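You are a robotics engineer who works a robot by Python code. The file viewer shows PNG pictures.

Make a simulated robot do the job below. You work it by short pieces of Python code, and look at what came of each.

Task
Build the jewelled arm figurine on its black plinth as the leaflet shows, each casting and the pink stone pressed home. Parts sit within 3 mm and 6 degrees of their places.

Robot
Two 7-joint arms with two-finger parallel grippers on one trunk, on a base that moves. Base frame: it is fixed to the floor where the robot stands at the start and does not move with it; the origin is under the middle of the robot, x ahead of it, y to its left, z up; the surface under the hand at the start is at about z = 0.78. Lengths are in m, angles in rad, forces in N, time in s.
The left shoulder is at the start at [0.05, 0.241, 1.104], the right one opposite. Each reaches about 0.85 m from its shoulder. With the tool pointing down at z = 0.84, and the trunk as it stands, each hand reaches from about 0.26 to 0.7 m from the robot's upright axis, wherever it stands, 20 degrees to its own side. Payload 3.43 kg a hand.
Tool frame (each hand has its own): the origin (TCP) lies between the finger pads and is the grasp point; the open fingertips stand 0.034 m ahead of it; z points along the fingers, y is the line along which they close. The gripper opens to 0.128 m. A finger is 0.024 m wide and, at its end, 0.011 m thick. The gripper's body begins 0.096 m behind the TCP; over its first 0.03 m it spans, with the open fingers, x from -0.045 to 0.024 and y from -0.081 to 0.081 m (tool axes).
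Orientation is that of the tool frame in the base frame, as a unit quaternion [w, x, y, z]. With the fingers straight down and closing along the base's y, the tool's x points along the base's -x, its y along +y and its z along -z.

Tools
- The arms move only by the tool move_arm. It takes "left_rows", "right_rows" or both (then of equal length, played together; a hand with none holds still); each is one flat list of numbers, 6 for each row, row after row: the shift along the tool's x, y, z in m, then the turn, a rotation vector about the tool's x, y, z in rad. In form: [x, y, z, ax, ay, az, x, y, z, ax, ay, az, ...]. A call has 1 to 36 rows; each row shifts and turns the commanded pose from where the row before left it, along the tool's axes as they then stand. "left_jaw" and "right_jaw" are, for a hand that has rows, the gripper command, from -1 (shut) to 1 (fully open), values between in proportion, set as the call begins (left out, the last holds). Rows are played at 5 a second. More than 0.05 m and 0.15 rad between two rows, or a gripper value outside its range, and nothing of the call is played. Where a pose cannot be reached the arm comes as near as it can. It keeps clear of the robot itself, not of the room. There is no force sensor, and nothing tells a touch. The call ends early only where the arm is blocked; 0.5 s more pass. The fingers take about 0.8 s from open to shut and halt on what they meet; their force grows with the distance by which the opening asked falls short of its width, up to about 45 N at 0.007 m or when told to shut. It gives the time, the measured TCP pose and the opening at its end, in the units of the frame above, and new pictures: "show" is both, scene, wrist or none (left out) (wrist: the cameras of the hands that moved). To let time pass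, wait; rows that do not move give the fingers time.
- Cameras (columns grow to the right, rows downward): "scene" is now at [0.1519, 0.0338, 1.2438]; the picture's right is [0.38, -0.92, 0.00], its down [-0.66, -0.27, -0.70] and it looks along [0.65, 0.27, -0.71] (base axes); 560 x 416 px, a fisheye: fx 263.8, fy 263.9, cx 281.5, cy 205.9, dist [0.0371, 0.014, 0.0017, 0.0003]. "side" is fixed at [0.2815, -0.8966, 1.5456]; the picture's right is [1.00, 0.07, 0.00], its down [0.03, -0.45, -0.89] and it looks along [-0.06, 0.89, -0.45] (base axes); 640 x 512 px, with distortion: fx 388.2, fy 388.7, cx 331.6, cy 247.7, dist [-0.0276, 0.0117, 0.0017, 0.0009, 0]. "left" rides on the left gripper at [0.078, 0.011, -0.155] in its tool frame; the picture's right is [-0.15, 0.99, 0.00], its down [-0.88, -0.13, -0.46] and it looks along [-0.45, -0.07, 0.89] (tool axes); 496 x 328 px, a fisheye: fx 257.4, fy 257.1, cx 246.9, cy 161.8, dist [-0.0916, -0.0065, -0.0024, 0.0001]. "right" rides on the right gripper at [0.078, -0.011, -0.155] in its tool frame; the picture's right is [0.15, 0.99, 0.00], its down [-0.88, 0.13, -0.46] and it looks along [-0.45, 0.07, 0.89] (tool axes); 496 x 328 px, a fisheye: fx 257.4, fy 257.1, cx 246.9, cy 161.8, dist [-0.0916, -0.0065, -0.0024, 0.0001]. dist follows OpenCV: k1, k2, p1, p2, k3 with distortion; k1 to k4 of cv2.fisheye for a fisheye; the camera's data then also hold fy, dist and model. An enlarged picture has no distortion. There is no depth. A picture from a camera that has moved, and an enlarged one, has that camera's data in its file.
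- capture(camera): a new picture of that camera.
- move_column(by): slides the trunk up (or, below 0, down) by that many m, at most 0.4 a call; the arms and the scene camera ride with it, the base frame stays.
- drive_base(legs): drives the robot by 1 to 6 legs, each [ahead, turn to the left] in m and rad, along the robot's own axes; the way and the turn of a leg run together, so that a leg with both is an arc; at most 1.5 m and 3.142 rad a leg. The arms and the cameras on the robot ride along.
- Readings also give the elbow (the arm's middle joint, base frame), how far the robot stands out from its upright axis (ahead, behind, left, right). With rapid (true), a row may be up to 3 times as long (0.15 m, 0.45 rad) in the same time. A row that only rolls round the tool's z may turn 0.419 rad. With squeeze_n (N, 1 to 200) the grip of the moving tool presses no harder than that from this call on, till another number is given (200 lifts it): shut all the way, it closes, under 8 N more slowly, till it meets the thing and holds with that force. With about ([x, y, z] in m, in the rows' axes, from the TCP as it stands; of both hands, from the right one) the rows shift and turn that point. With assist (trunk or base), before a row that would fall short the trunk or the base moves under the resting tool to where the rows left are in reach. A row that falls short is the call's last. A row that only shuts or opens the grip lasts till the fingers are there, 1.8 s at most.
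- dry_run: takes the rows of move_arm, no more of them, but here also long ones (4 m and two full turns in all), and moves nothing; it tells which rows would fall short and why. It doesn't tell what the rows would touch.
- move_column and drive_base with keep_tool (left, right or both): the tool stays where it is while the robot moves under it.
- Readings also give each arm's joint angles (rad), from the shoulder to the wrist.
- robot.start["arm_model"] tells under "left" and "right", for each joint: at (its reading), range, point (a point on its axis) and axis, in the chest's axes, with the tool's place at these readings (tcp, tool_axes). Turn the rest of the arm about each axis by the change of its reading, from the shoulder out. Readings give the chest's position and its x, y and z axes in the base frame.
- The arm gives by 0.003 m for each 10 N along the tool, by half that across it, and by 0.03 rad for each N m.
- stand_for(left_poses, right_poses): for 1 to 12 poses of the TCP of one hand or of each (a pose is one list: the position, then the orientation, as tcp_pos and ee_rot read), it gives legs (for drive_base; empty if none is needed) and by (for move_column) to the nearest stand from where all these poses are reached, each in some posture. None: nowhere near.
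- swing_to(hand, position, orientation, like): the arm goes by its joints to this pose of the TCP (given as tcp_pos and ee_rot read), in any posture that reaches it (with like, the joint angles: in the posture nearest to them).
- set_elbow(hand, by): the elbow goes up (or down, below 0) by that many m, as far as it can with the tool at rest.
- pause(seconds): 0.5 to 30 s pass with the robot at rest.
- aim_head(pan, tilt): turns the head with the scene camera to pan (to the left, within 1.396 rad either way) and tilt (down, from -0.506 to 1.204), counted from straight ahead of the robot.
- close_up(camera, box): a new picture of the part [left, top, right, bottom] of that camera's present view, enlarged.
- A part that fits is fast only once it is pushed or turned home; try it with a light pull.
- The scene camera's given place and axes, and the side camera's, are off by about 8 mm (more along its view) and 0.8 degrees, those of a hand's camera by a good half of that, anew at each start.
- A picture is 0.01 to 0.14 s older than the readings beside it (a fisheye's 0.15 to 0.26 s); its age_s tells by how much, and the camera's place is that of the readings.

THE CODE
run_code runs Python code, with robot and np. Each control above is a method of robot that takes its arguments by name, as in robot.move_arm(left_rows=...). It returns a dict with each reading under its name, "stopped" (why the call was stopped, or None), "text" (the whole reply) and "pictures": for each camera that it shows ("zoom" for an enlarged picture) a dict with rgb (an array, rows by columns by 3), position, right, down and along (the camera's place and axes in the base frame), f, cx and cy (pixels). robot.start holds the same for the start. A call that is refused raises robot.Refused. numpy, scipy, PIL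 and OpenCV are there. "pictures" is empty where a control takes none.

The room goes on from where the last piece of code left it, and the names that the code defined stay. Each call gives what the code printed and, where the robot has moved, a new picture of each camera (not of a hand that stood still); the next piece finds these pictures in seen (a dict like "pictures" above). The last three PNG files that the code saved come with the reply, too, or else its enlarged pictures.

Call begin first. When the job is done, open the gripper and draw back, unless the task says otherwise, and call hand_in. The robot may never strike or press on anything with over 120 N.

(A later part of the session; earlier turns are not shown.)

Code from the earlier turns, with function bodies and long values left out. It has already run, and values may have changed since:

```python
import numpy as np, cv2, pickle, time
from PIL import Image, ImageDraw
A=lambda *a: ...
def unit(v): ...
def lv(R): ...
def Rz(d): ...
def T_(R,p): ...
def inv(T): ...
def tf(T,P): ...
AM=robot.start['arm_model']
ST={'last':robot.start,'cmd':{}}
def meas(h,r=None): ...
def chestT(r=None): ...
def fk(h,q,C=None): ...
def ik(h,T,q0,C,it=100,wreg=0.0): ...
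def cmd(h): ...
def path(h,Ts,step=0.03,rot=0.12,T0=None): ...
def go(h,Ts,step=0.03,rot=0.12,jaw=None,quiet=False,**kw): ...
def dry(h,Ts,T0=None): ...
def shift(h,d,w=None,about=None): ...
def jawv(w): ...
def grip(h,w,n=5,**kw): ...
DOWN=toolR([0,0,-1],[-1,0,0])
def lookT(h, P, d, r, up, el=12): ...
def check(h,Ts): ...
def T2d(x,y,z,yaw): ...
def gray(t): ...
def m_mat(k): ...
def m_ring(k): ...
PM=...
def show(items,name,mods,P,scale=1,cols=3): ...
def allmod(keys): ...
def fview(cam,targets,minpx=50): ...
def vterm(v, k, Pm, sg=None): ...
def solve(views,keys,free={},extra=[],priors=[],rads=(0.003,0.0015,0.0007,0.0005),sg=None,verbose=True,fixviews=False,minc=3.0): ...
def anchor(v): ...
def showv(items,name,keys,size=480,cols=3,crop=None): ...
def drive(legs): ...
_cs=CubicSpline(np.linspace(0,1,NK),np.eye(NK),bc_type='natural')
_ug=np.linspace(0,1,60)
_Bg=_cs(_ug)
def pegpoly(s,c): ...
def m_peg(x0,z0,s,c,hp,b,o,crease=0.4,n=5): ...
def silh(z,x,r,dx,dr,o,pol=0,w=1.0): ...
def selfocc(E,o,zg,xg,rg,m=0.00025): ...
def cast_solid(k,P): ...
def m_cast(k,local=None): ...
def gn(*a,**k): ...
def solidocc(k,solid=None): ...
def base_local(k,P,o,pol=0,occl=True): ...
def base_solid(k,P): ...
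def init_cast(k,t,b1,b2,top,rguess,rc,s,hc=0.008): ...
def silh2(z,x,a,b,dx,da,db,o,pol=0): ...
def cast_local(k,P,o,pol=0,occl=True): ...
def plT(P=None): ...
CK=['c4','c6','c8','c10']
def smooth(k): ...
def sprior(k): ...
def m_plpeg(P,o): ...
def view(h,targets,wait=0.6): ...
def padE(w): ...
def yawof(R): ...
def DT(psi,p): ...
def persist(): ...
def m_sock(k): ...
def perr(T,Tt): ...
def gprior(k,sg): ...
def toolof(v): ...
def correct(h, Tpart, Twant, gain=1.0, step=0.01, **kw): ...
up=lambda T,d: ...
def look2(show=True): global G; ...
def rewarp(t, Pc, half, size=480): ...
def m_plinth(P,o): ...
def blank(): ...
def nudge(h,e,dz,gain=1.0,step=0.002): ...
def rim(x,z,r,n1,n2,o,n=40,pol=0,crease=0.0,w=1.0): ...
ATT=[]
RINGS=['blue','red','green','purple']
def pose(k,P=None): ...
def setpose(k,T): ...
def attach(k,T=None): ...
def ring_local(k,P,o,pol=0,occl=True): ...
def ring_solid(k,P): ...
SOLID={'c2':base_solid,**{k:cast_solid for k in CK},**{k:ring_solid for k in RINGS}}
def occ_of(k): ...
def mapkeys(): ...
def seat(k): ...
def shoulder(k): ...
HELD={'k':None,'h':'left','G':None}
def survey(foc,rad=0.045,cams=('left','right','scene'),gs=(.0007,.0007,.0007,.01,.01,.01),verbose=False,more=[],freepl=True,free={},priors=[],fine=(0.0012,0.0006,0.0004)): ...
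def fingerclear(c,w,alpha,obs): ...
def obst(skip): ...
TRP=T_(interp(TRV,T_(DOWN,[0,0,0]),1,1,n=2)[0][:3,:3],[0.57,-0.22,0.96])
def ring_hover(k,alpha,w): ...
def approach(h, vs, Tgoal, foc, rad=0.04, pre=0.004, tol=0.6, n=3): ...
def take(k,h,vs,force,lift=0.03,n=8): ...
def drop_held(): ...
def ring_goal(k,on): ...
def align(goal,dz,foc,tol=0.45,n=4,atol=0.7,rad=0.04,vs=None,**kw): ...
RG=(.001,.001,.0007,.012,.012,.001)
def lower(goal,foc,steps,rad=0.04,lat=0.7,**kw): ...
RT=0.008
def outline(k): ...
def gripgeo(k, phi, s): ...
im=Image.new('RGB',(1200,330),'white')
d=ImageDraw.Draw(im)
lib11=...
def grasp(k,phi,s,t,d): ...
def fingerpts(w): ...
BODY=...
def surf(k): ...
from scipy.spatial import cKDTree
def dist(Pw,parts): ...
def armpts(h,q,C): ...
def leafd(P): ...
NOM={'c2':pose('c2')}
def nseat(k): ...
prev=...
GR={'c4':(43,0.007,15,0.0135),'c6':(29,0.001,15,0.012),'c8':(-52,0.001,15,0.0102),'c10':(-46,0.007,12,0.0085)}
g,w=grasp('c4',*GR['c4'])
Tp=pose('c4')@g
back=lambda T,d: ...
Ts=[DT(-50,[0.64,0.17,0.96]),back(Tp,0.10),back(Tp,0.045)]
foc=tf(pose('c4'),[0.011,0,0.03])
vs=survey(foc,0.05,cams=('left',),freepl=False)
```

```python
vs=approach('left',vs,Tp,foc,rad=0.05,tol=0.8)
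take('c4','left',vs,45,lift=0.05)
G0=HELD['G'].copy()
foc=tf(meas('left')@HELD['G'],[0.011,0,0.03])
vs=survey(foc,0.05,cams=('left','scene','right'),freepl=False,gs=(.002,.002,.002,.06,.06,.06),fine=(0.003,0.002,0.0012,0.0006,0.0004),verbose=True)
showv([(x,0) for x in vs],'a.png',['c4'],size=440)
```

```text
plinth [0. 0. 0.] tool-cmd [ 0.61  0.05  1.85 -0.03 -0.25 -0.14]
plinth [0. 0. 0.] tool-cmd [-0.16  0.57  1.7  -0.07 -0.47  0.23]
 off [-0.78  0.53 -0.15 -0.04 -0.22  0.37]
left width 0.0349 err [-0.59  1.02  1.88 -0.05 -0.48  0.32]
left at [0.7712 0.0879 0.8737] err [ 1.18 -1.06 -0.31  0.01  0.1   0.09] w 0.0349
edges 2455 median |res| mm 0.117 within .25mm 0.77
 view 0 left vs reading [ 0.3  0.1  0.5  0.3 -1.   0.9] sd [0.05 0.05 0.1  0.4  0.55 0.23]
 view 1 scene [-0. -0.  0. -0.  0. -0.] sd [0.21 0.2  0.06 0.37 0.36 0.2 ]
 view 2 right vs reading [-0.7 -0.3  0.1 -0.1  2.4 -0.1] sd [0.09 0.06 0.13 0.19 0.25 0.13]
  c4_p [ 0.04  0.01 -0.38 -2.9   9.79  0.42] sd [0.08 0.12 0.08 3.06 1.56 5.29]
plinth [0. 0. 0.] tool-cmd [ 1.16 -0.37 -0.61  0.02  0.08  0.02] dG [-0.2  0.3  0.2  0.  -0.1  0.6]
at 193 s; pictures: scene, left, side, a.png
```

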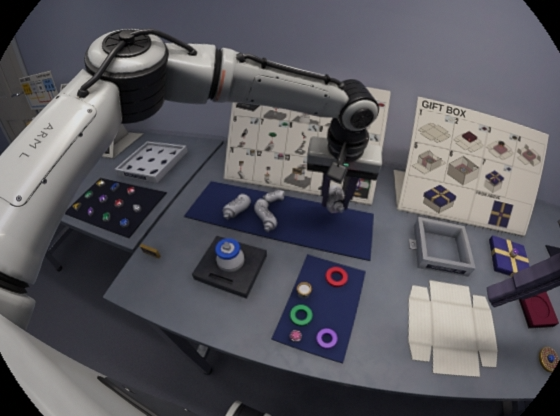

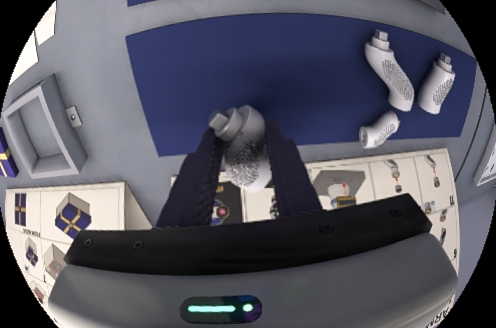

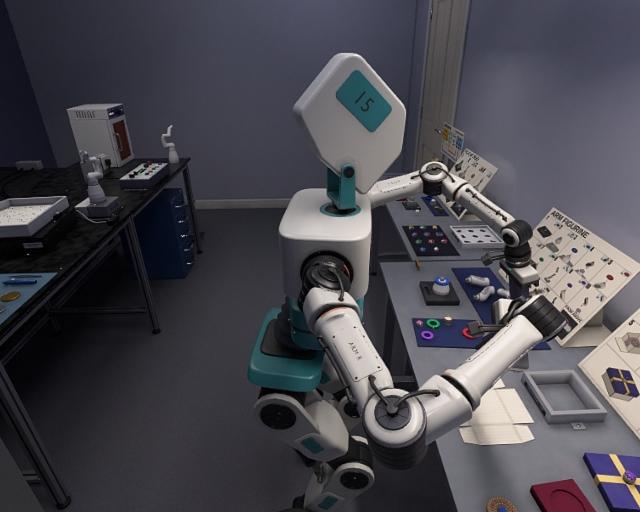

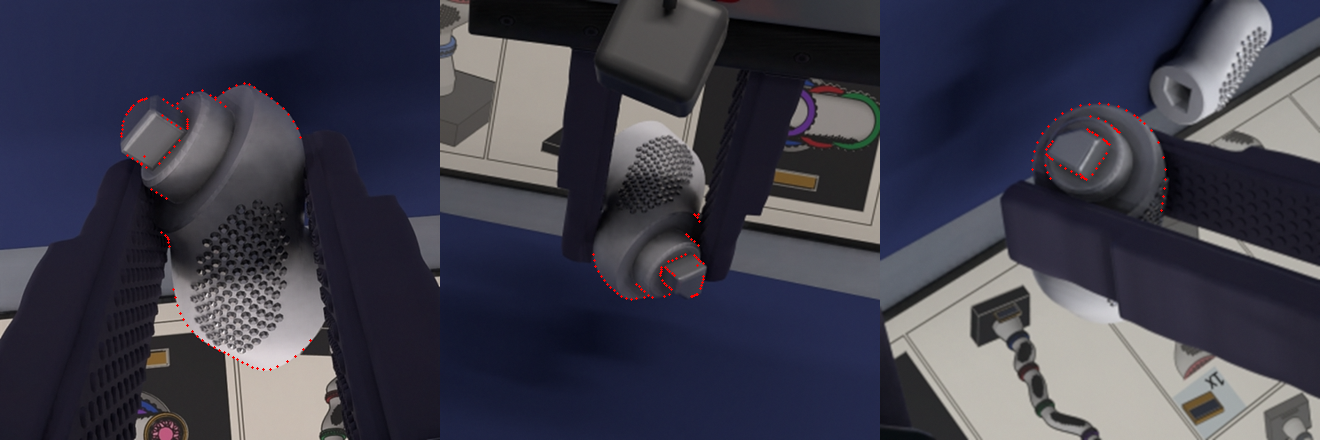

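```python
def bestpsi(R):
    ps=np.arange(-260,100,2.); return ps[np.argmin([np.linalg.norm(lv(R@(Rz(p)@DOWN).T)) for p in ps])]
anchor(vs[0])
go('left',[shift('left',[-0.03,0,0.08]),DT(-30,[0.68,0.2,0.99])])
drive([[-0.14,0]])
Tq=seat('c2')@inv(HELD['G']); ps=bestpsi(Tq[:3,:3]); print(ps)
Ts=[DT(-100,[0.54,0.24,0.99]),DT(ps,[0.54,0.24,0.99]),up(Tq,0.08),up(Tq,0.03),Tq]
check('left',Ts)
TRV0=lookT('right',[0.578,0.25,0.87],(0.22,1,-0.22),0.34,(-1,0,0),el=19)
check('right',[TRV0]); blank()
```

```text
left at [0.6793 0.1999 0.992 ] err [-0.7  -0.1   2.    0.01  0.47 -0.13] w 0.0349
[0.0279, 0.0004, -0.008] [0.5422, 0.1976, 0.9917] [0.4326, -0.2217, 0.9614] [0.0316, 0.0004, 1.1035]
-210.0
[0.54 0.24 0.99] low 0.956 [ 1.99  0.72 -1.8   1.5   1.87 -1.64 -0.99] 0.0
[0.54 0.24 0.99] low 0.956 [ 1.9   0.74 -1.67  1.5   1.8  -1.71 -2.89] 0.0
[0.5586 0.2297 0.9587] low 0.888 [ 1.69  0.8  -2.1   2.33  0.01 -1.71 -1.9 ] 0.0
[0.5586 0.2297 0.9087] low 0.838 [ 1.57  0.75 -2.17  2.25 -0.11 -1.72 -1.82] 0.0
[0.5586 0.2297 0.8787] low 0.808 [ 1.51  0.72 -2.2   2.19 -0.16 -1.72 -1.77] 0.0
every row is in reach
[0.5946 0.0689 0.9106] low 0.829 [ 0.98  0.36 -1.    1.22 -0.99  0.88 -2.71] 0.0
every row is in reach
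at 197 s; pictures: scene, right, left, side, a.png
```

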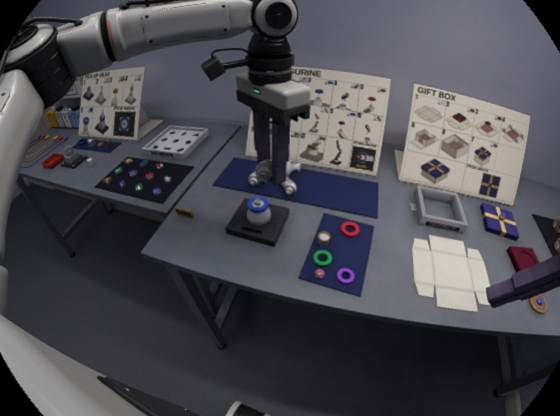

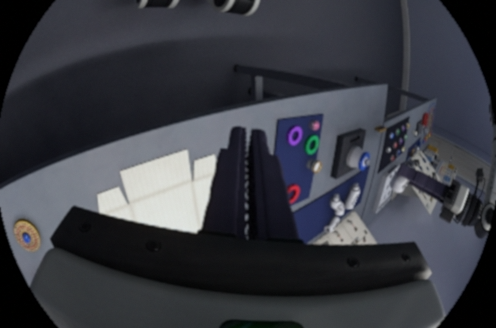

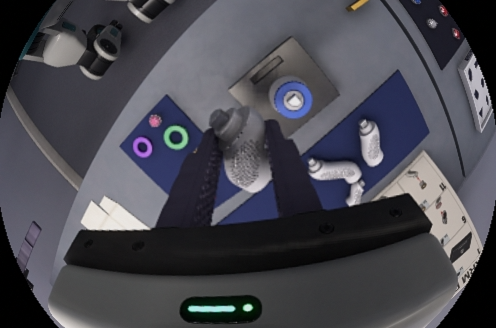

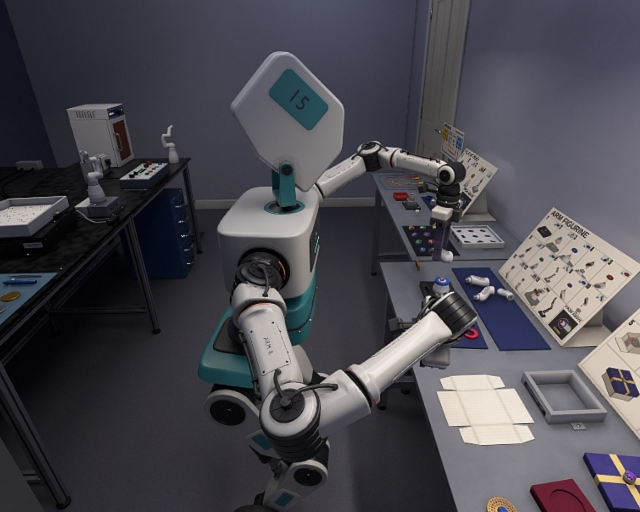

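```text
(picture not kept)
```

```python
Ts=[DT(-100,[0.54,0.24,0.99]),DT(-170,[0.54,0.24,0.99]),up(Tq,0.09),up(Tq,0.04)]
check('left',Ts); go('left',Ts); print(ST['last']['left_elbow'])
go('right',TRV0); print(ST['last']['right_elbow'])
foc=seat('c2')[:3,3]+[0,-0.008,0.045]
vs=survey(foc,0.06,gs=(.001,.001,.001,.02,.02,.02),fine=(0.002,0.0012,0.0006,0.0004),verbose=True)
print(perr(pose('c4'),seat('c2')))
showv([(x,0) for x in vs],'a.png',['c4','c2','blue'],size=480)
```

```text
[0.54 0.24 0.99] low 0.956 [ 1.99  0.72 -1.8   1.5   1.87 -1.64 -0.99] 0.0
[0.54 0.24 0.99] low 0.956 [ 1.93  0.73 -1.71  1.5   1.83 -1.69 -2.2 ] 0.0
[0.5586 0.2297 0.9687] low 0.898 [ 1.89  0.71 -2.28  2.34  0.12 -1.7  -1.75] 0.0
[0.5586 0.2297 0.9187] low 0.848 [ 1.76  0.66 -2.34  2.26  0.01 -1.73 -1.67] 0.0
every row is in reach
left at [0.5593 0.2323 0.9165] err [ 0.66  2.58 -2.23 -0.11 -0.    0.13] w 0.0349
[0.3229, 0.4359, 1.1099]
right at [0.5957 0.0697 0.9104] err [ 1.08  0.8  -0.21  0.1  -0.07  0.19] w 0.003
[0.3339, -0.3301, 0.9458]
edges 1630 median |res| mm 0.101 within .25mm 0.81
 view 0 left vs reading [ 1.9 -0.7 -0.3  0.5 -2.8  1.9] sd [0.06 0.07 0.08 0.35 0.3  0.31]
 view 1 right vs reading [ 0.2  0.8  0.3  1.1  0.6 -0.8] sd [0.06 0.06 0.05 0.27 0.28 0.37]
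 view 2 scene [-0.1 -0.3 -0.2 -0.4  0.1  0.2] sd [0.2  0.23 0.14 0.32 0.28 0.23]
  pl [572.26 248.6   66.21] sd [0.05 0.07 1.38]
  c4_p [ 0.13 -0.08  0.27 -2.71  0.43  7.78] sd [0.1  0.1  0.06 2.18 1.62 4.61]
plinth [-0.1 -0.1  1.8] tool-cmd [ 1.04  2.13 -0.27 -0.08  0.2   0.25] dG [ 0.   0.  -0.2  0.3 -0.4 -0.1]
[ 0.7345  2.1394 39.6803 -0.0839  0.2888  0.5895]
at 209 s; pictures: scene, right, left, side, a.png
```

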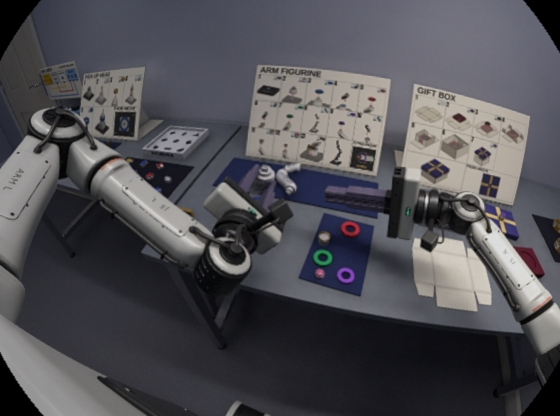

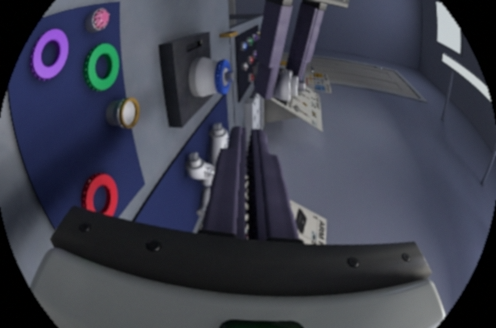

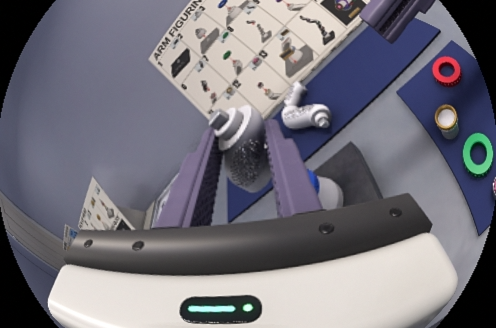

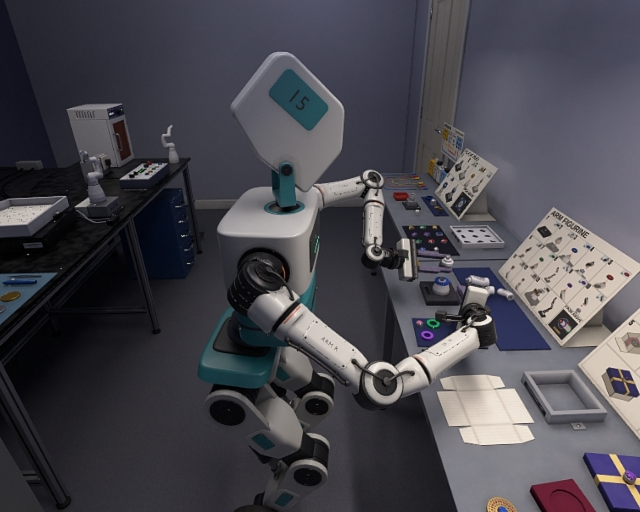

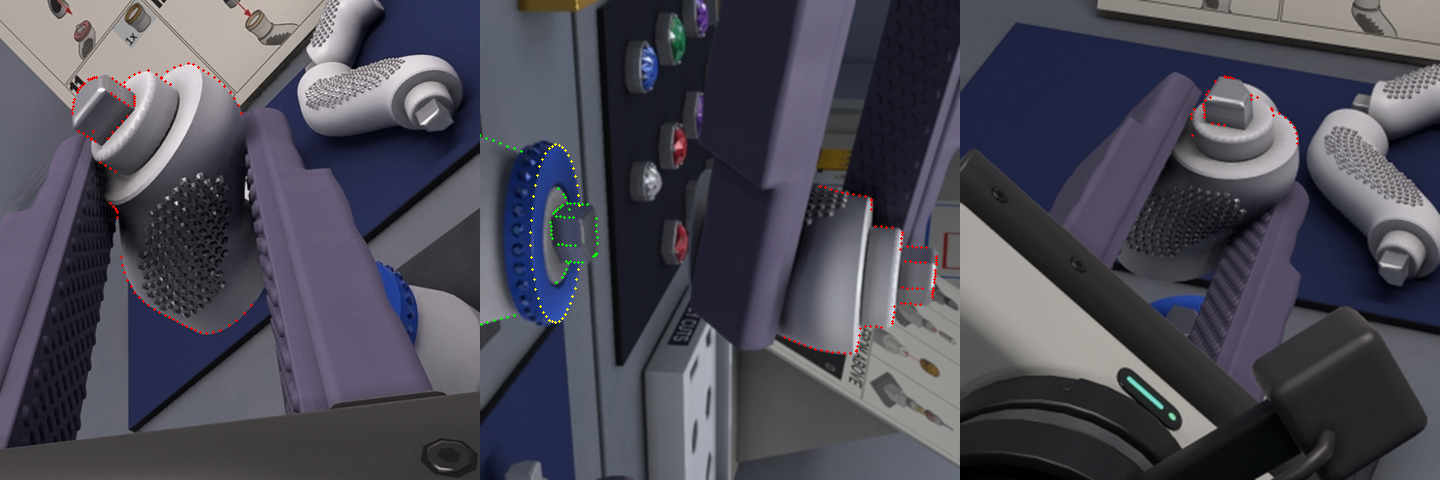

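```python
PM['pl'][2]=0.0644
CG=dict(gs=(.0005,.0005,.0005,.006,.006,.006),freepl=False)
foc=seat('c2')[:3,3]+[0,-0.008,0.028]
correct('left',pose('c4'),up(seat('c2'),0.016),step=0.005)
vs,e=align(lambda:seat('c2'),0.012,foc,rad=0.055,atol=0.5,**CG)
showv([(x,0) for x in vs],'a.png',['c4','c2','blue'],size=480)
```

```text
plinth [0. 0. 0.] tool-cmd [ 1.15  0.75 -0.65  0.06  0.08 -0.06] dG [-0.1  0.   0.1 -0.1 -0.1 -0. ]
  err [ 0.33 -1.32 15.57  0.07 -0.03 -0.31]
plinth [0. 0. 0.] tool-cmd [ 1.74  1.32 -0.21  0.11  0.1   0.14] dG [ 0.  -0.   0.1 -0.1  0.1  0.1]
  err [ 0.58  0.67 12.49  0.06  0.05  0.04]
plinth [0. 0. 0.] tool-cmd [1.66 0.56 0.12 0.11 0.1  0.15] dG [-0.   0.  -0.   0.  -0.1 -0. ]
  err [ 0.05 -0.6  12.28  0.04  0.05  0.13]
plinth [0. 0. 0.] tool-cmd [ 1.78  0.04 -0.86  0.11  0.11  0.13] dG [ 0.  -0.  -0.  -0.   0.1  0. ]
  err [ 0.14 -0.68 11.07  0.04  0.02  0.05]
plinth [0. 0. 0.] tool-cmd [ 1.53  0.35 -0.1   0.12  0.09  0.15] dG [-0.   0.  -0.  -0.  -0.1  0. ]
  err [-0.26  0.13 12.73  0.04  0.08  0.11]
at 215 s; pictures: scene, left, side, a.png
```

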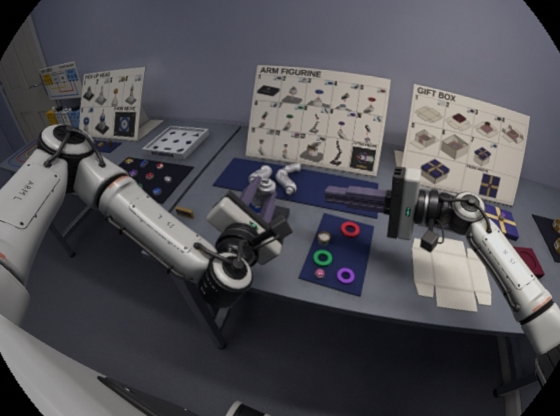

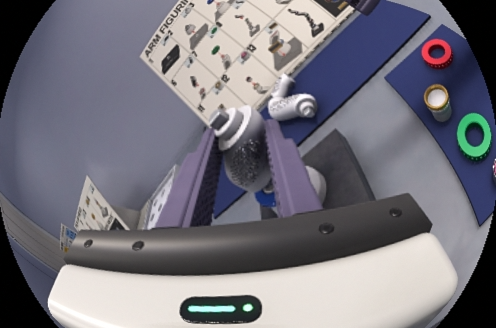

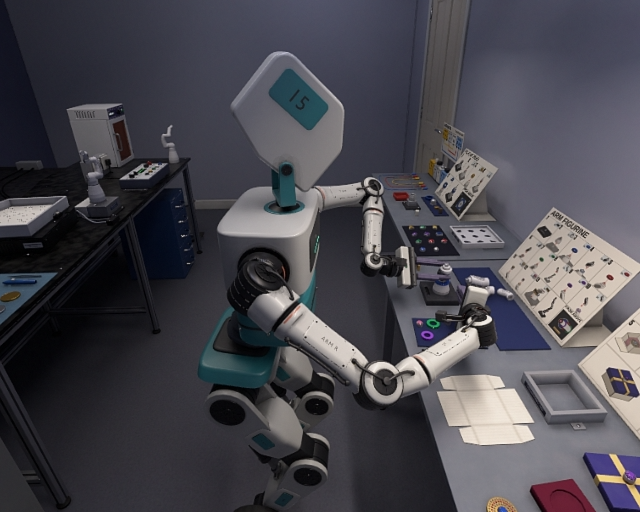

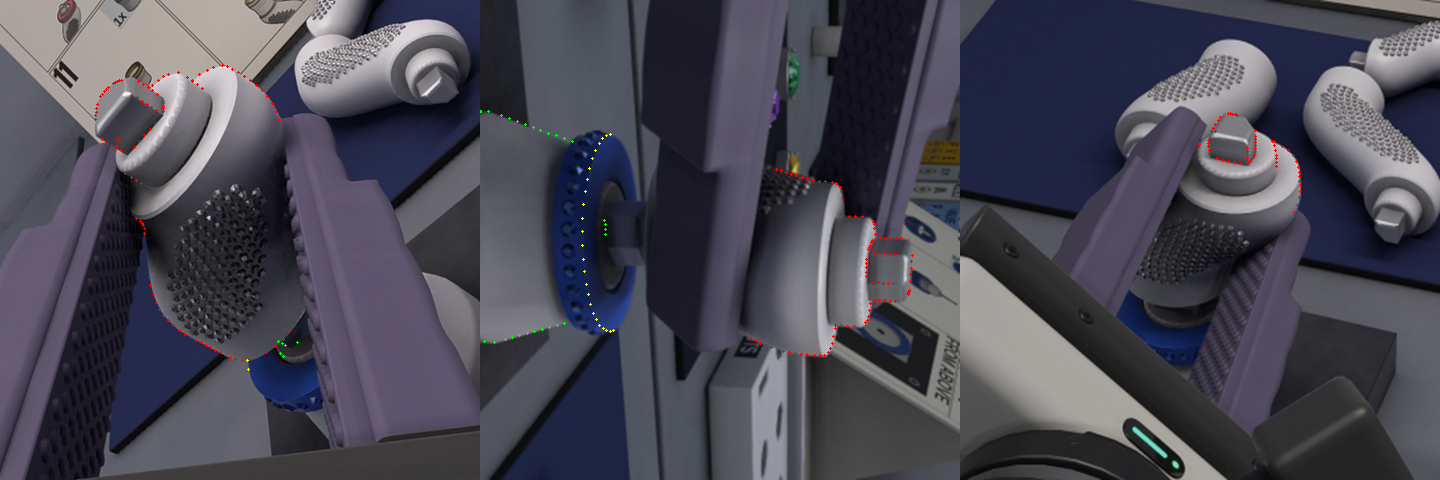

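```python
vs,e,ok=lower(lambda:seat('c2'),foc,[0.0095,0.0065,0.003,0.0],rad=0.055,lat=0.4,**CG)
showv([(x,0) for x in vs],'a.png',['c4','c2','blue'],size=400)
```

```text
plinth [0. 0. 0.] tool-cmd [ 1.91 -0.36  0.19  0.12  0.1   0.13] dG [ 0.  -0.   0.1  0.   0.1  0. ]
  want 9.5 err [ 0.28 -0.61  9.83  0.05  0.02  0.04]
plinth [0. 0. 0.] tool-cmd [ 1.66 -0.69  0.98  0.33  0.01  0.19] dG [-0.   0.  -0.   0.1 -0.1 -0. ]
  want 6.5 err [-0.09 -0.53  7.36  0.27 -0.03  0.2 ]
plinth [0. 0. 0.] tool-cmd [ 1.71 -0.09 -1.88  0.15  0.29  0.13] dG [-0.   0.  -0.  -0.1 -0.1  0. ]
  want 3.0 err [-0.21  0.15 -0.06  0.06  0.39  0.14]
plinth [0. 0. 0.] tool-cmd [ 1.68  0.04 -1.9   0.1   0.35  0.13] dG [ 0.   0.  -0.1 -0.  -0.  -0. ]
  want 0.0 err [-0.24  0.14 -0.06 -0.01  0.48  0.13]
at 220 s; pictures: scene, left, side, a.png
```

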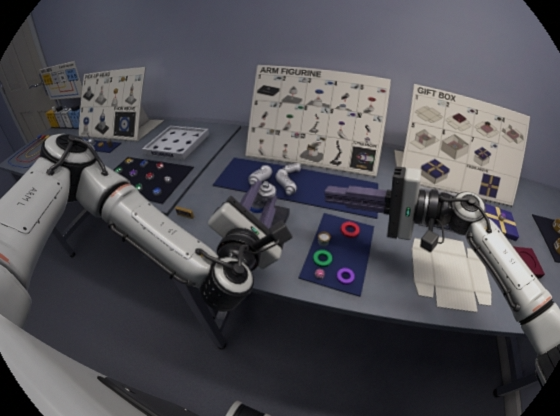

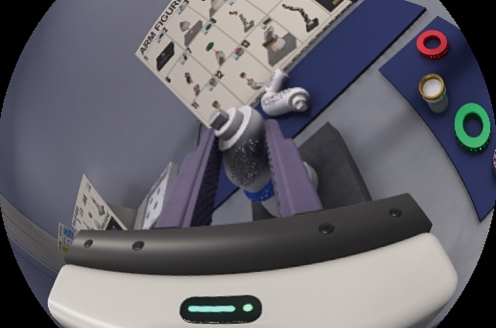

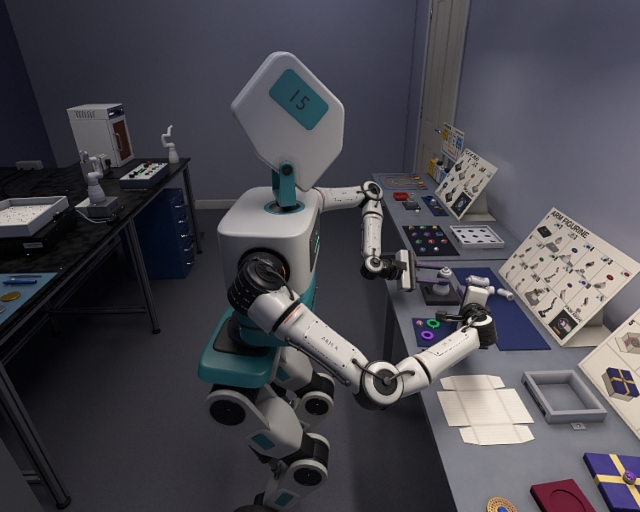

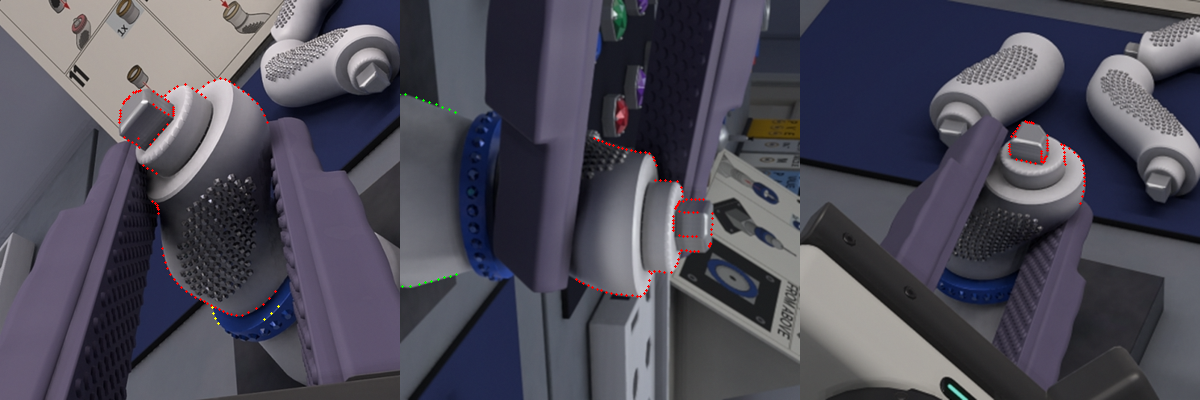

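```python
def st(goal,foc,rad=0.055,**kw):
    vs=survey(foc,rad,**kw); e=perr(pose(HELD['k']),goal()); print('  err',e.round(2)); return vs,e
goal=lambda:seat('c2')
CG2=dict(gs=(.0005,.0005,.0005,.006,.006,.006))
nudge('left',[0,0],-0.0025,step=0.001); vs,e=st(goal,foc,**CG)
nudge('left',[0,0],-0.003,step=0.001); vs,e=st(goal,foc,**CG)
nudge('left',[0,0],0.003,step=0.001); vs,e=st(goal,foc,**CG)
nudge('left',[0,0],0.002,step=0.001); vs,e=st(goal,foc,**CG2)
showv([(vs[1],1),(vs[2],0)],'a.png',['c4','c2','pl'],size=400)
```

```text
plinth [0. 0. 0.] tool-cmd [2.29 0.1  0.33 0.11 0.16 0.24] dG [ 0.2 -0.1 -0.1 -0.2  0.3  0.1]
  err [ 0.43  0.19 -0.08  0.06  0.23 -0.16]
plinth [0. 0. 0.] tool-cmd [ 2.29  0.1   3.29  0.16 -0.02  0.15] dG [-0.1  0.  -0.2 -0.1 -0.1  0. ]
  err [ 0.39  0.17 -0.05  0.11  0.24 -0.28]
plinth [0. 0. 0.] tool-cmd [2.36 0.12 0.33 0.15 0.04 0.16] dG [-0.   0.  -0.   0.  -0.1 -0. ]
  err [ 0.38  0.17 -0.05  0.09  0.35 -0.19]
plinth [0.9 0.2 3. ] tool-cmd [ 2.58  0.1  -1.44  0.22  0.13  0.18] dG [-0.1  0.   0.2  0.2 -0.2 -0.1]
  err [-0.18  0.09  0.04  0.13  0.45 -0.07]
at 226 s; pictures: scene, side, a.png
```

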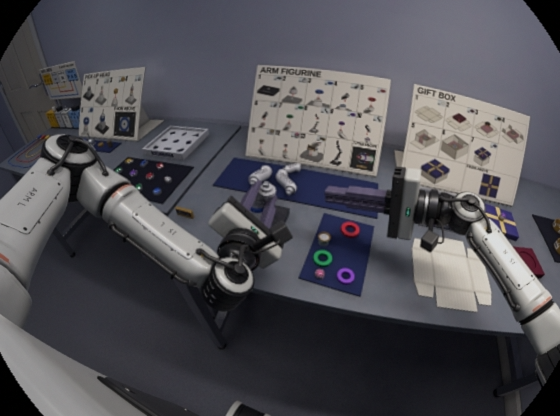

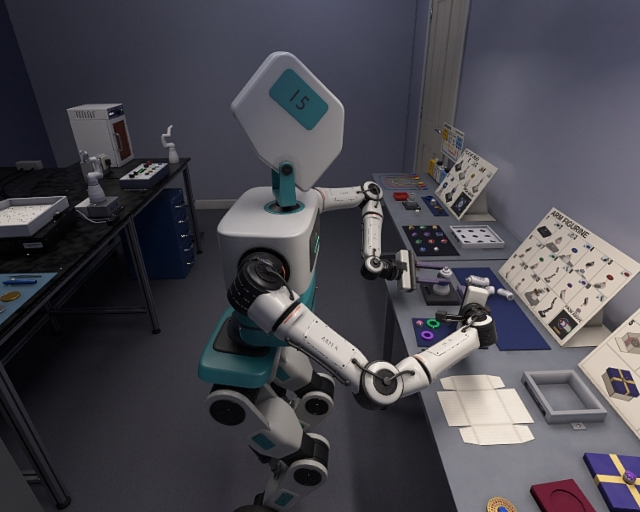

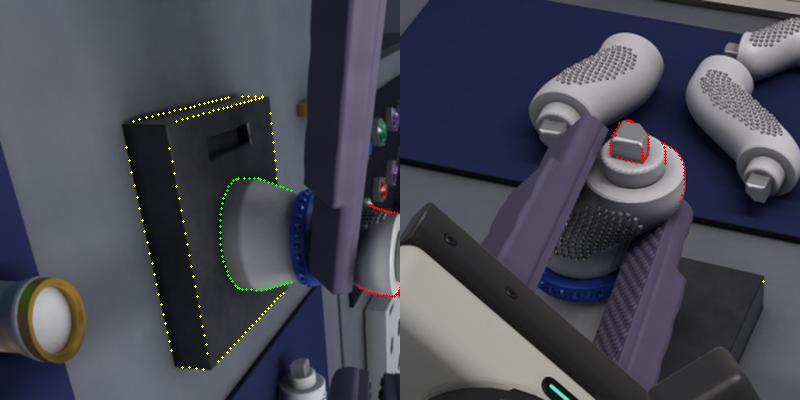

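```python
nudge('left',[0,0],0.002,step=0.001); vs,e=st(goal,foc,**CG2,free={'c2_p':[2]})
print('c2 lift',PM['c2_p']*1000,ST['last']['chest position']); PM['c2_p'][:]=0
z=vs[1]; showv([(vs[1],1),(vs[1],0),(vs[2],0)],'a.png',['c4','c2','pl'],size=450)
```

```text
plinth [ 0.4 -0.9 -0.3] tool-cmd [ 2.97 -0.58 -2.04 -0.19  0.39  0.13] dG [-0.  -0.   0.   0.2 -0.  -0. ]
  err [-0.26  0.04 -0.33 -0.29  0.63  0.04]
c2 lift [0.     0.     1.5209 0.     0.     0.    ] [0.0309, 0.0003, 1.1039]
at 227 s; pictures: scene, side, a.png
```

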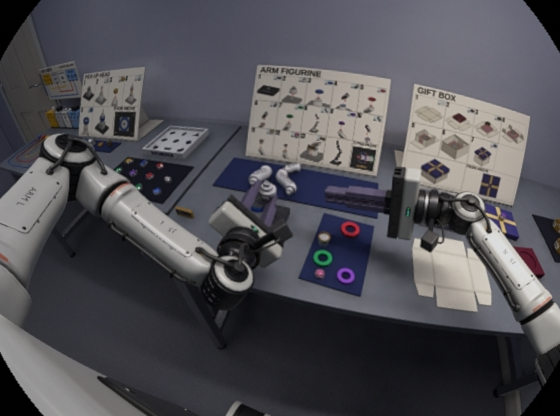

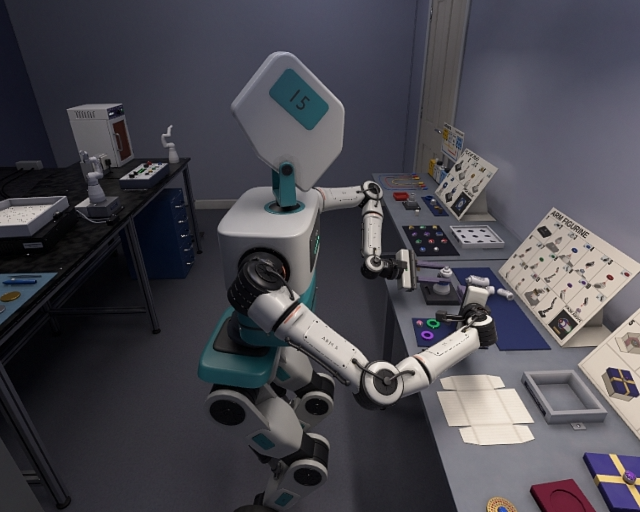

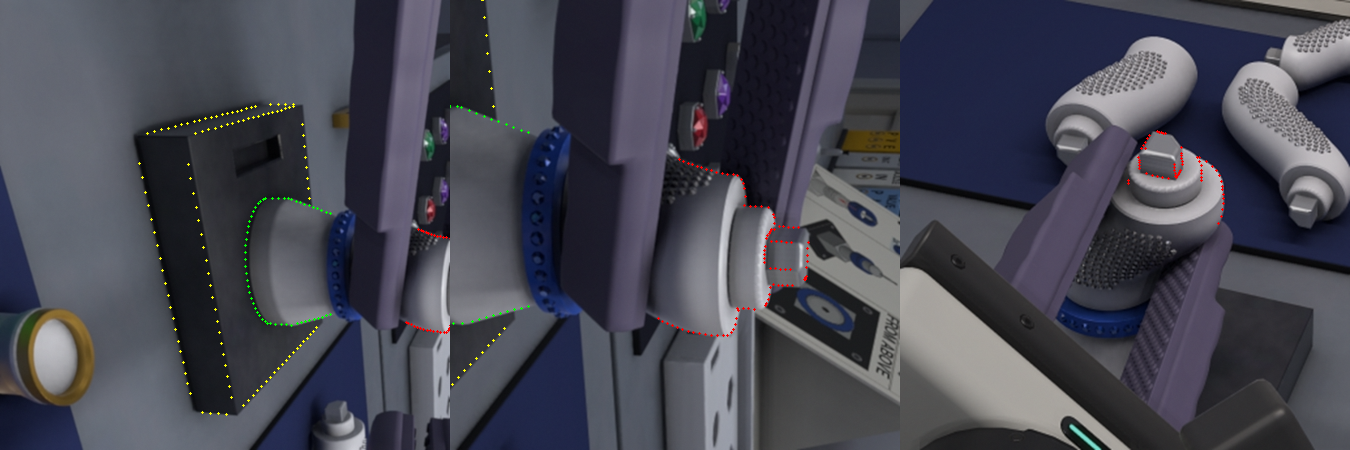

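```python
nudge('left',[0,0],-0.004,step=0.001)
grip('left',0.05,n=6); drop_held()
go('left',back(cmd('left'),0.05),step=0.008)
vs=survey(foc,0.055); attach('c4',seat('c2'))
vs=survey(foc,0.055,free={'c4_p':None},verbose=True); print(perr(pose('c4'),seat('c2')))
showv([(x,0) for x in vs],'a.png',['c4','c2','blue'],size=440); persist()
```

```text
left width 0.05 err [ 1.   -0.41 -1.18  0.04  0.02  0.06]
left at [0.5104 0.2179 0.887 ] err [ 1.33 -0.32 -0.5   0.04  0.02  0.06] w 0.05
plinth [-0.4  1.1 -1.5] tool-cmd [ 1.8  -0.26 -0.35  0.08  0.13  0.07]
edges 2158 median |res| mm 0.091 within .25mm 0.83
 view 0 left vs reading [ 0.2  0.1  0.5 -0.8 -1.8  1.8] sd [0.05 0.05 0.05 0.26 0.2  0.23]
 view 1 right vs reading [-0.8  1.   0.3  0.3  1.  -0.5] sd [0.06 0.06 0.05 0.26 0.26 0.36]
 view 2 scene [ 0.1 -0.1  0.  -0.1 -0.2  0.2] sd [0.18 0.19 0.11 0.27 0.26 0.19]
  pl [573.09 249.08  66.23] sd [0.04 0.04 0.95]
  c4_p [ -0.12   0.13  -0.01  -4.85   2.8  -10.76] sd [0.05 0.06 0.04 1.89 0.89 3.58]
plinth [-0.  -0.   0.7] tool-cmd [ 1.83 -0.39 -0.31  0.1   0.12  0.07]
[ 0.1237  0.1307 -0.0145  0.1417  0.2881 -0.6163]
at 233 s; pictures: scene, left, side, a.png
```

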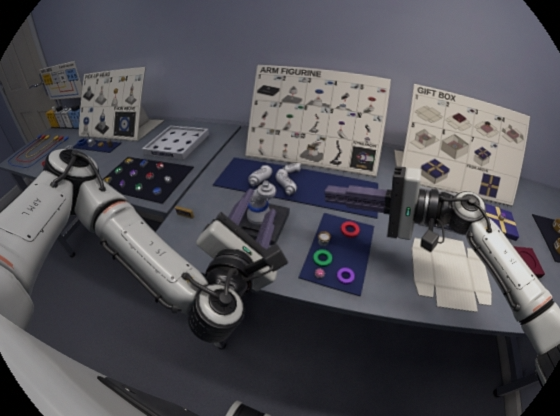

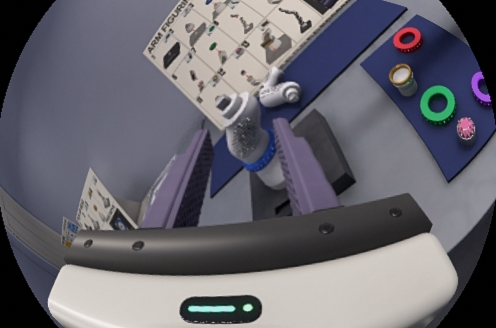

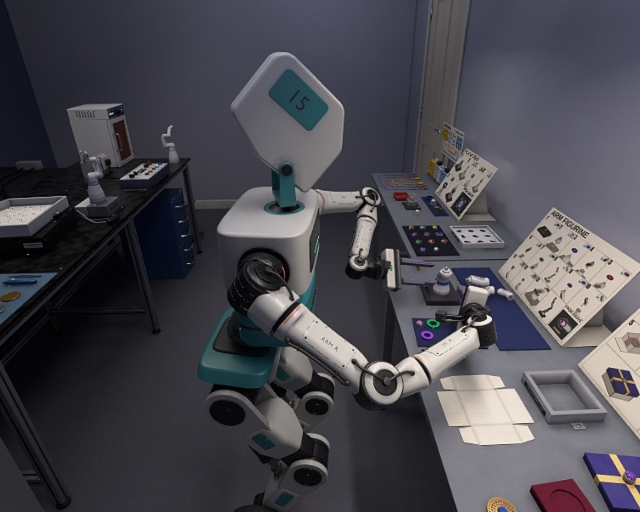

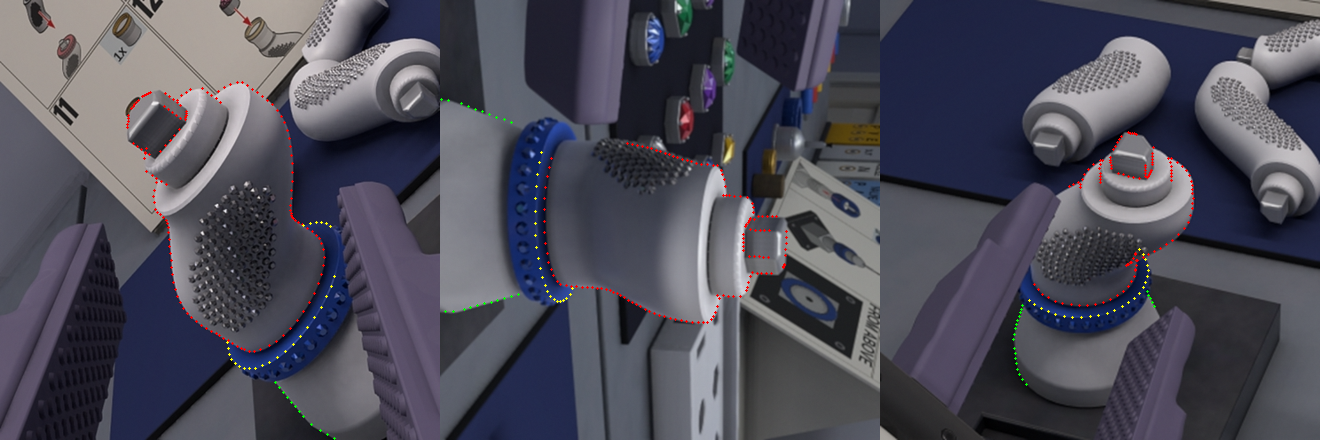

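```python
lib12 = r'''
def safe(h,Ts,w=None,held=True,lim=0.015,armlim=0.03,show=True):
    w=ST['last'][h+'_width'] if w is None else w
    tree=cKDTree(np.concatenate([tf(pose(k),surf(k)[::5]) for k in ATT])); Pg=np.r_[fingerpts(w)[::3],BODY]
    if HELD['k'] and held and HELD['h']==h: Pg=np.r_[Pg,tf(HELD['G'],surf(HELD['k'])[::40])]
    q=A(ST['last'][h+'_joint angles']); C=chestT(); dg=da=low=lf=9; em=0; rg=A(AM[h]['range']); jm=9
    for T in path(h,Ts,0.015,0.08):
        q,e=ik(h,T,q,C); em=max(em,e); P=tf(T,Pg); dg=min(dg,tree.query(P)[0].min()); ap=armpts(h,q,C); da=min(da,tree.query(ap)[0].min()-0.06); low=min(low,P[:,2].min()); lf=min(lf,leafd(P)); jm=min(jm,(q-rg[:,0]).min(),(rg[:,1]-q).min())
    t=dry(h,Ts if isinstance(Ts,list) else [Ts])['text']
    if show: print(h,'hand-tower %.0f arm-tower %.0f low %.3f leaflet %.0f ik %.3f jointmargin %.2f'%(dg*1000,da*1000,low,lf*1000,em,jm),q.round(2),t)
    return dg>lim and da>armlim and t.startswith('every') and lf>0.008 and low>0.787
def sgo(h,Ts,w=None,lim=0.015,armlim=0.03,**kw):
    assert safe(h,Ts,w,lim=lim,armlim=armlim),'unsafe path'
    if w is not None: kw['jaw']=jawv(w)
    return go(h,Ts,**kw)
def rel(T):
    x,y,a=ST['last']['robot x, y, heading']; return T2d(x-0.168,y,0,a)@T
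back=lambda T,d: T@T_(np.eye(3),[0,0,-d])
up=lambda T,d: T_(T[:3,:3],T[:3,3]+[0,0,d])
'''
open('lib12.py','w').write(lib12); exec(lib12)
anchor(vs[0])
sgo('right',rel(TRP))
sgo('left',[up(cmd('left'),0.10),DT(-170,[0.49,0.24,1.0]),DT(-86,[0.47,0.22,1.0])],lim=0.01)
drive([[0.13,0.008]])
c=pose('red')[:3,3]
print([(al,round(fingerclear(c,0.056,al,obst('red'))*1000)) for al in range(0,180,15)])
sgo('left',[DT(-20,[0.62,0.06,0.99]),DT(0,[c[0],c[1],0.95]),DT(0,c+[0,0,0.064])],w=0.058)
vs=survey(c,0.05,cams=('left',),freepl=False)
showv([(vs[0],0)],'a.png',RINGS,size=300)
```

```text
right hand-tower 119 arm-tower 329 low 0.853 leaflet 255 ik 0.000 jointmargin 0.33 [ 1.25  1.21 -1.04  1.89 -1.07  1.47 -2.41] every row is in reach
right at [ 0.4303 -0.2288  0.9594] err [-0.77 -1.18 -0.6   0.35 -0.09 -0.17] w 0.003
left hand-tower 22 arm-tower 221 low 0.833 leaflet 298 ik 0.005 jointmargin 0.03 [ 1.88  0.83 -1.54  1.8   1.83 -1.77 -0.5 ] every row is in reach
left at [0.4692 0.2194 1.0006] err [-0.8  -0.6   0.6   0.34 -0.31  0.05] w 0.05
[0.1596, 0.0006, 0.002] [0.5973, 0.2237, 0.9999] [0.5614, -0.2261, 0.9599] [0.1607, 0.0006, 1.1057]
[(0, 28), (15, 37), (30, 46), (45, 54), (60, 50), (75, 43), (90, 33), (105, 24), (120, 20), (135, 22), (150, 21), (165, 22)]
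left hand-tower 59 arm-tower 144 low 0.816 leaflet 200 ik 0.000 jointmargin 0.21 [ 1.65  0.29 -1.73  1.54  1.65 -1.43  1.23] every row is in reach
left at [0.629  0.0392 0.848 ] err [ 0.23  0.3  -1.63  0.    0.    0.11] w 0.0579
plinth [0. 0. 0.] tool-cmd [-0.28  0.01 -0.67  0.01  0.14  0.1 ]
at 249 s; pictures: scene, right, left, side, a.png
```

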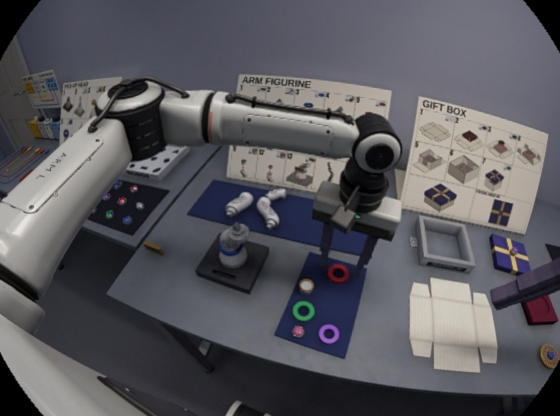

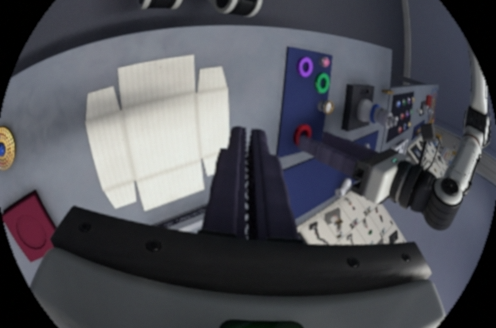

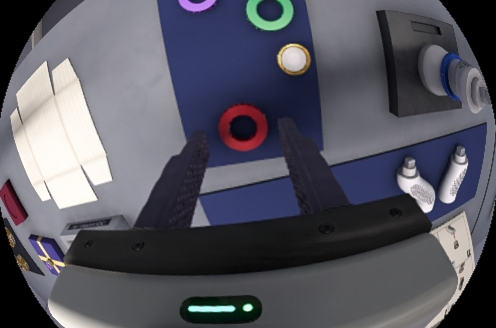

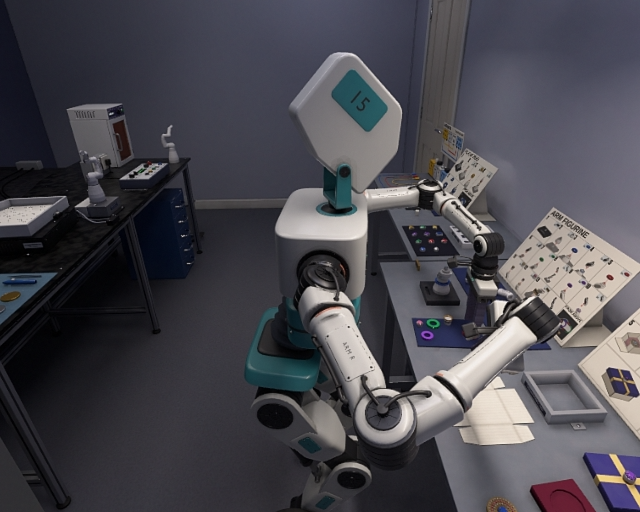

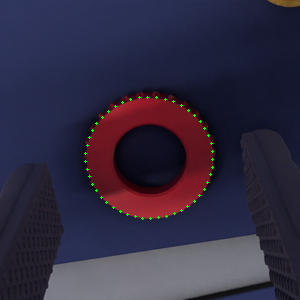

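```python
c=pose('red')[:3,3]
vs=approach('left',vs,DT(0,c+[0,0,0.034+0.0015]),c,tol=0.9)
take('red','left',vs,20)
vs=survey((meas('left')@HELD['G'])[:3,3],0.04,cams=('left',),freepl=False,gs=(.001,.001,.0005,.01,.01,.001)); print(HELD['G'][:3,3])
anchor(vs[0]); sh=shoulder('c4')[:3,3]; print(sh)
sgo('left',[DT(0,[0.628,0.04,1.0]),DT(-86,[sh[0],sh[1],1.0]),DT(-86,sh+[0,0,0.035+0.024])],lim=0.004)
TRV=lookT('right',[0.578,0.24,0.89],(0.08,1,-0.3),0.33,(-1,0,0),el=19)
sgo('right',TRV)
vs,e=align(lambda:ring_goal('red','c4'),0.012,sh+[0,0,0.012],gs=RG)
showv([(x,0) for x in vs],'a.png',['red','c4'],size=360)
```

```text
plinth [0. 0. 0.] tool-cmd [ 0.95 -0.44  0.28  0.03  0.1   0.08]
plinth [0. 0. 0.] tool-cmd [-0.49 -0.69  0.65  0.27 -0.22  0.16]
 off [-1.44 -0.24  0.36  0.24 -0.32  0.08]
plinth [0. 0. 0.] tool-cmd [-0.35 -1.27  1.1   0.27 -0.08 -0.25]
 off [ 0.14 -0.59  0.44  0.    0.14 -0.41]
left width 0.0416 err [-0.96 -1.09 -0.37  0.27 -0.11 -0.18]
left at [0.629  0.038  0.8518] err [ 0.08 -0.32  0.23 -0.   -0.03  0.06] w 0.0416
plinth [0. 0. 0.] tool-cmd [-0.38 -0.6   0.28  0.04 -0.   -0.01] dG [-0.2 -0.4  0.1 -0.1  0.2 -0. ]
[-0.0001  0.0001  0.0361]
[0.5797 0.2274 0.8895]
left hand-tower 14 arm-tower 155 low 0.831 leaflet 203 ik 0.000 jointmargin 0.19 [ 1.7   0.91 -1.48  1.94  1.72 -1.72 -0.46] every row is in reach
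left at [0.5773 0.2303 0.9471] err [-2.36  2.92 -1.39 -0.4  -0.1   0.13] w 0.0416
right hand-tower 111 arm-tower 321 low 0.884 leaflet 232 ik 0.000 jointmargin 0.57 [ 1.    0.53 -1.09  1.64 -1.08  0.83 -2.41] every row is in reach
right at [0.6213 0.076  0.9402] err [ 1.06  0.23  0.15 -0.05  0.18 -0.13] w 0.003
plinth [ 0.1  0.1 -1.1] tool-cmd [-0.82  3.61 -0.19 -0.33  0.02  0.02] dG [ 0.1 -0.2 -0.2  0.1  0.2 -0. ]
  err [-0.93  3.27 22.94 -0.25 -0.28  0.  ]
plinth [ 0.   0.  -0.4] tool-cmd [-1.29  2.25 -0.83 -0.36  0.02  0.01] dG [-0.   0.   0.1  0.1  0.1 -0. ]
  err [-0.43 -1.43 11.31 -0.19 -0.2   0.  ]
plinth [ 0.  0. -0.] tool-cmd [-1.67  0.86 -1.42 -0.35  0.02  0.01] dG [ 0.  -0.   0.   0.1  0.  -0. ]
  err [-0.4  -1.38 11.4  -0.16 -0.15  0.  ]
plinth [-0.   0.   0.2] tool-cmd [-0.52  1.09 -2.13 -0.33  0.03  0.04] dG [ 0.1 -0.  -0.  -0.1 -0.1 -0. ]
  err [ 1.11  0.3  11.33 -0.21 -0.23  0.  ]
plinth [-0. -0. -0.] tool-cmd [ 0.25  1.3  -2.79 -0.33  0.03  0.03] dG [-0.  0.  0. -0.  0. -0.]
  err [ 1.08  0.28 11.33 -0.2  -0.24  0.  ]
at 270 s; pictures: scene, right, left, side, a.png
```

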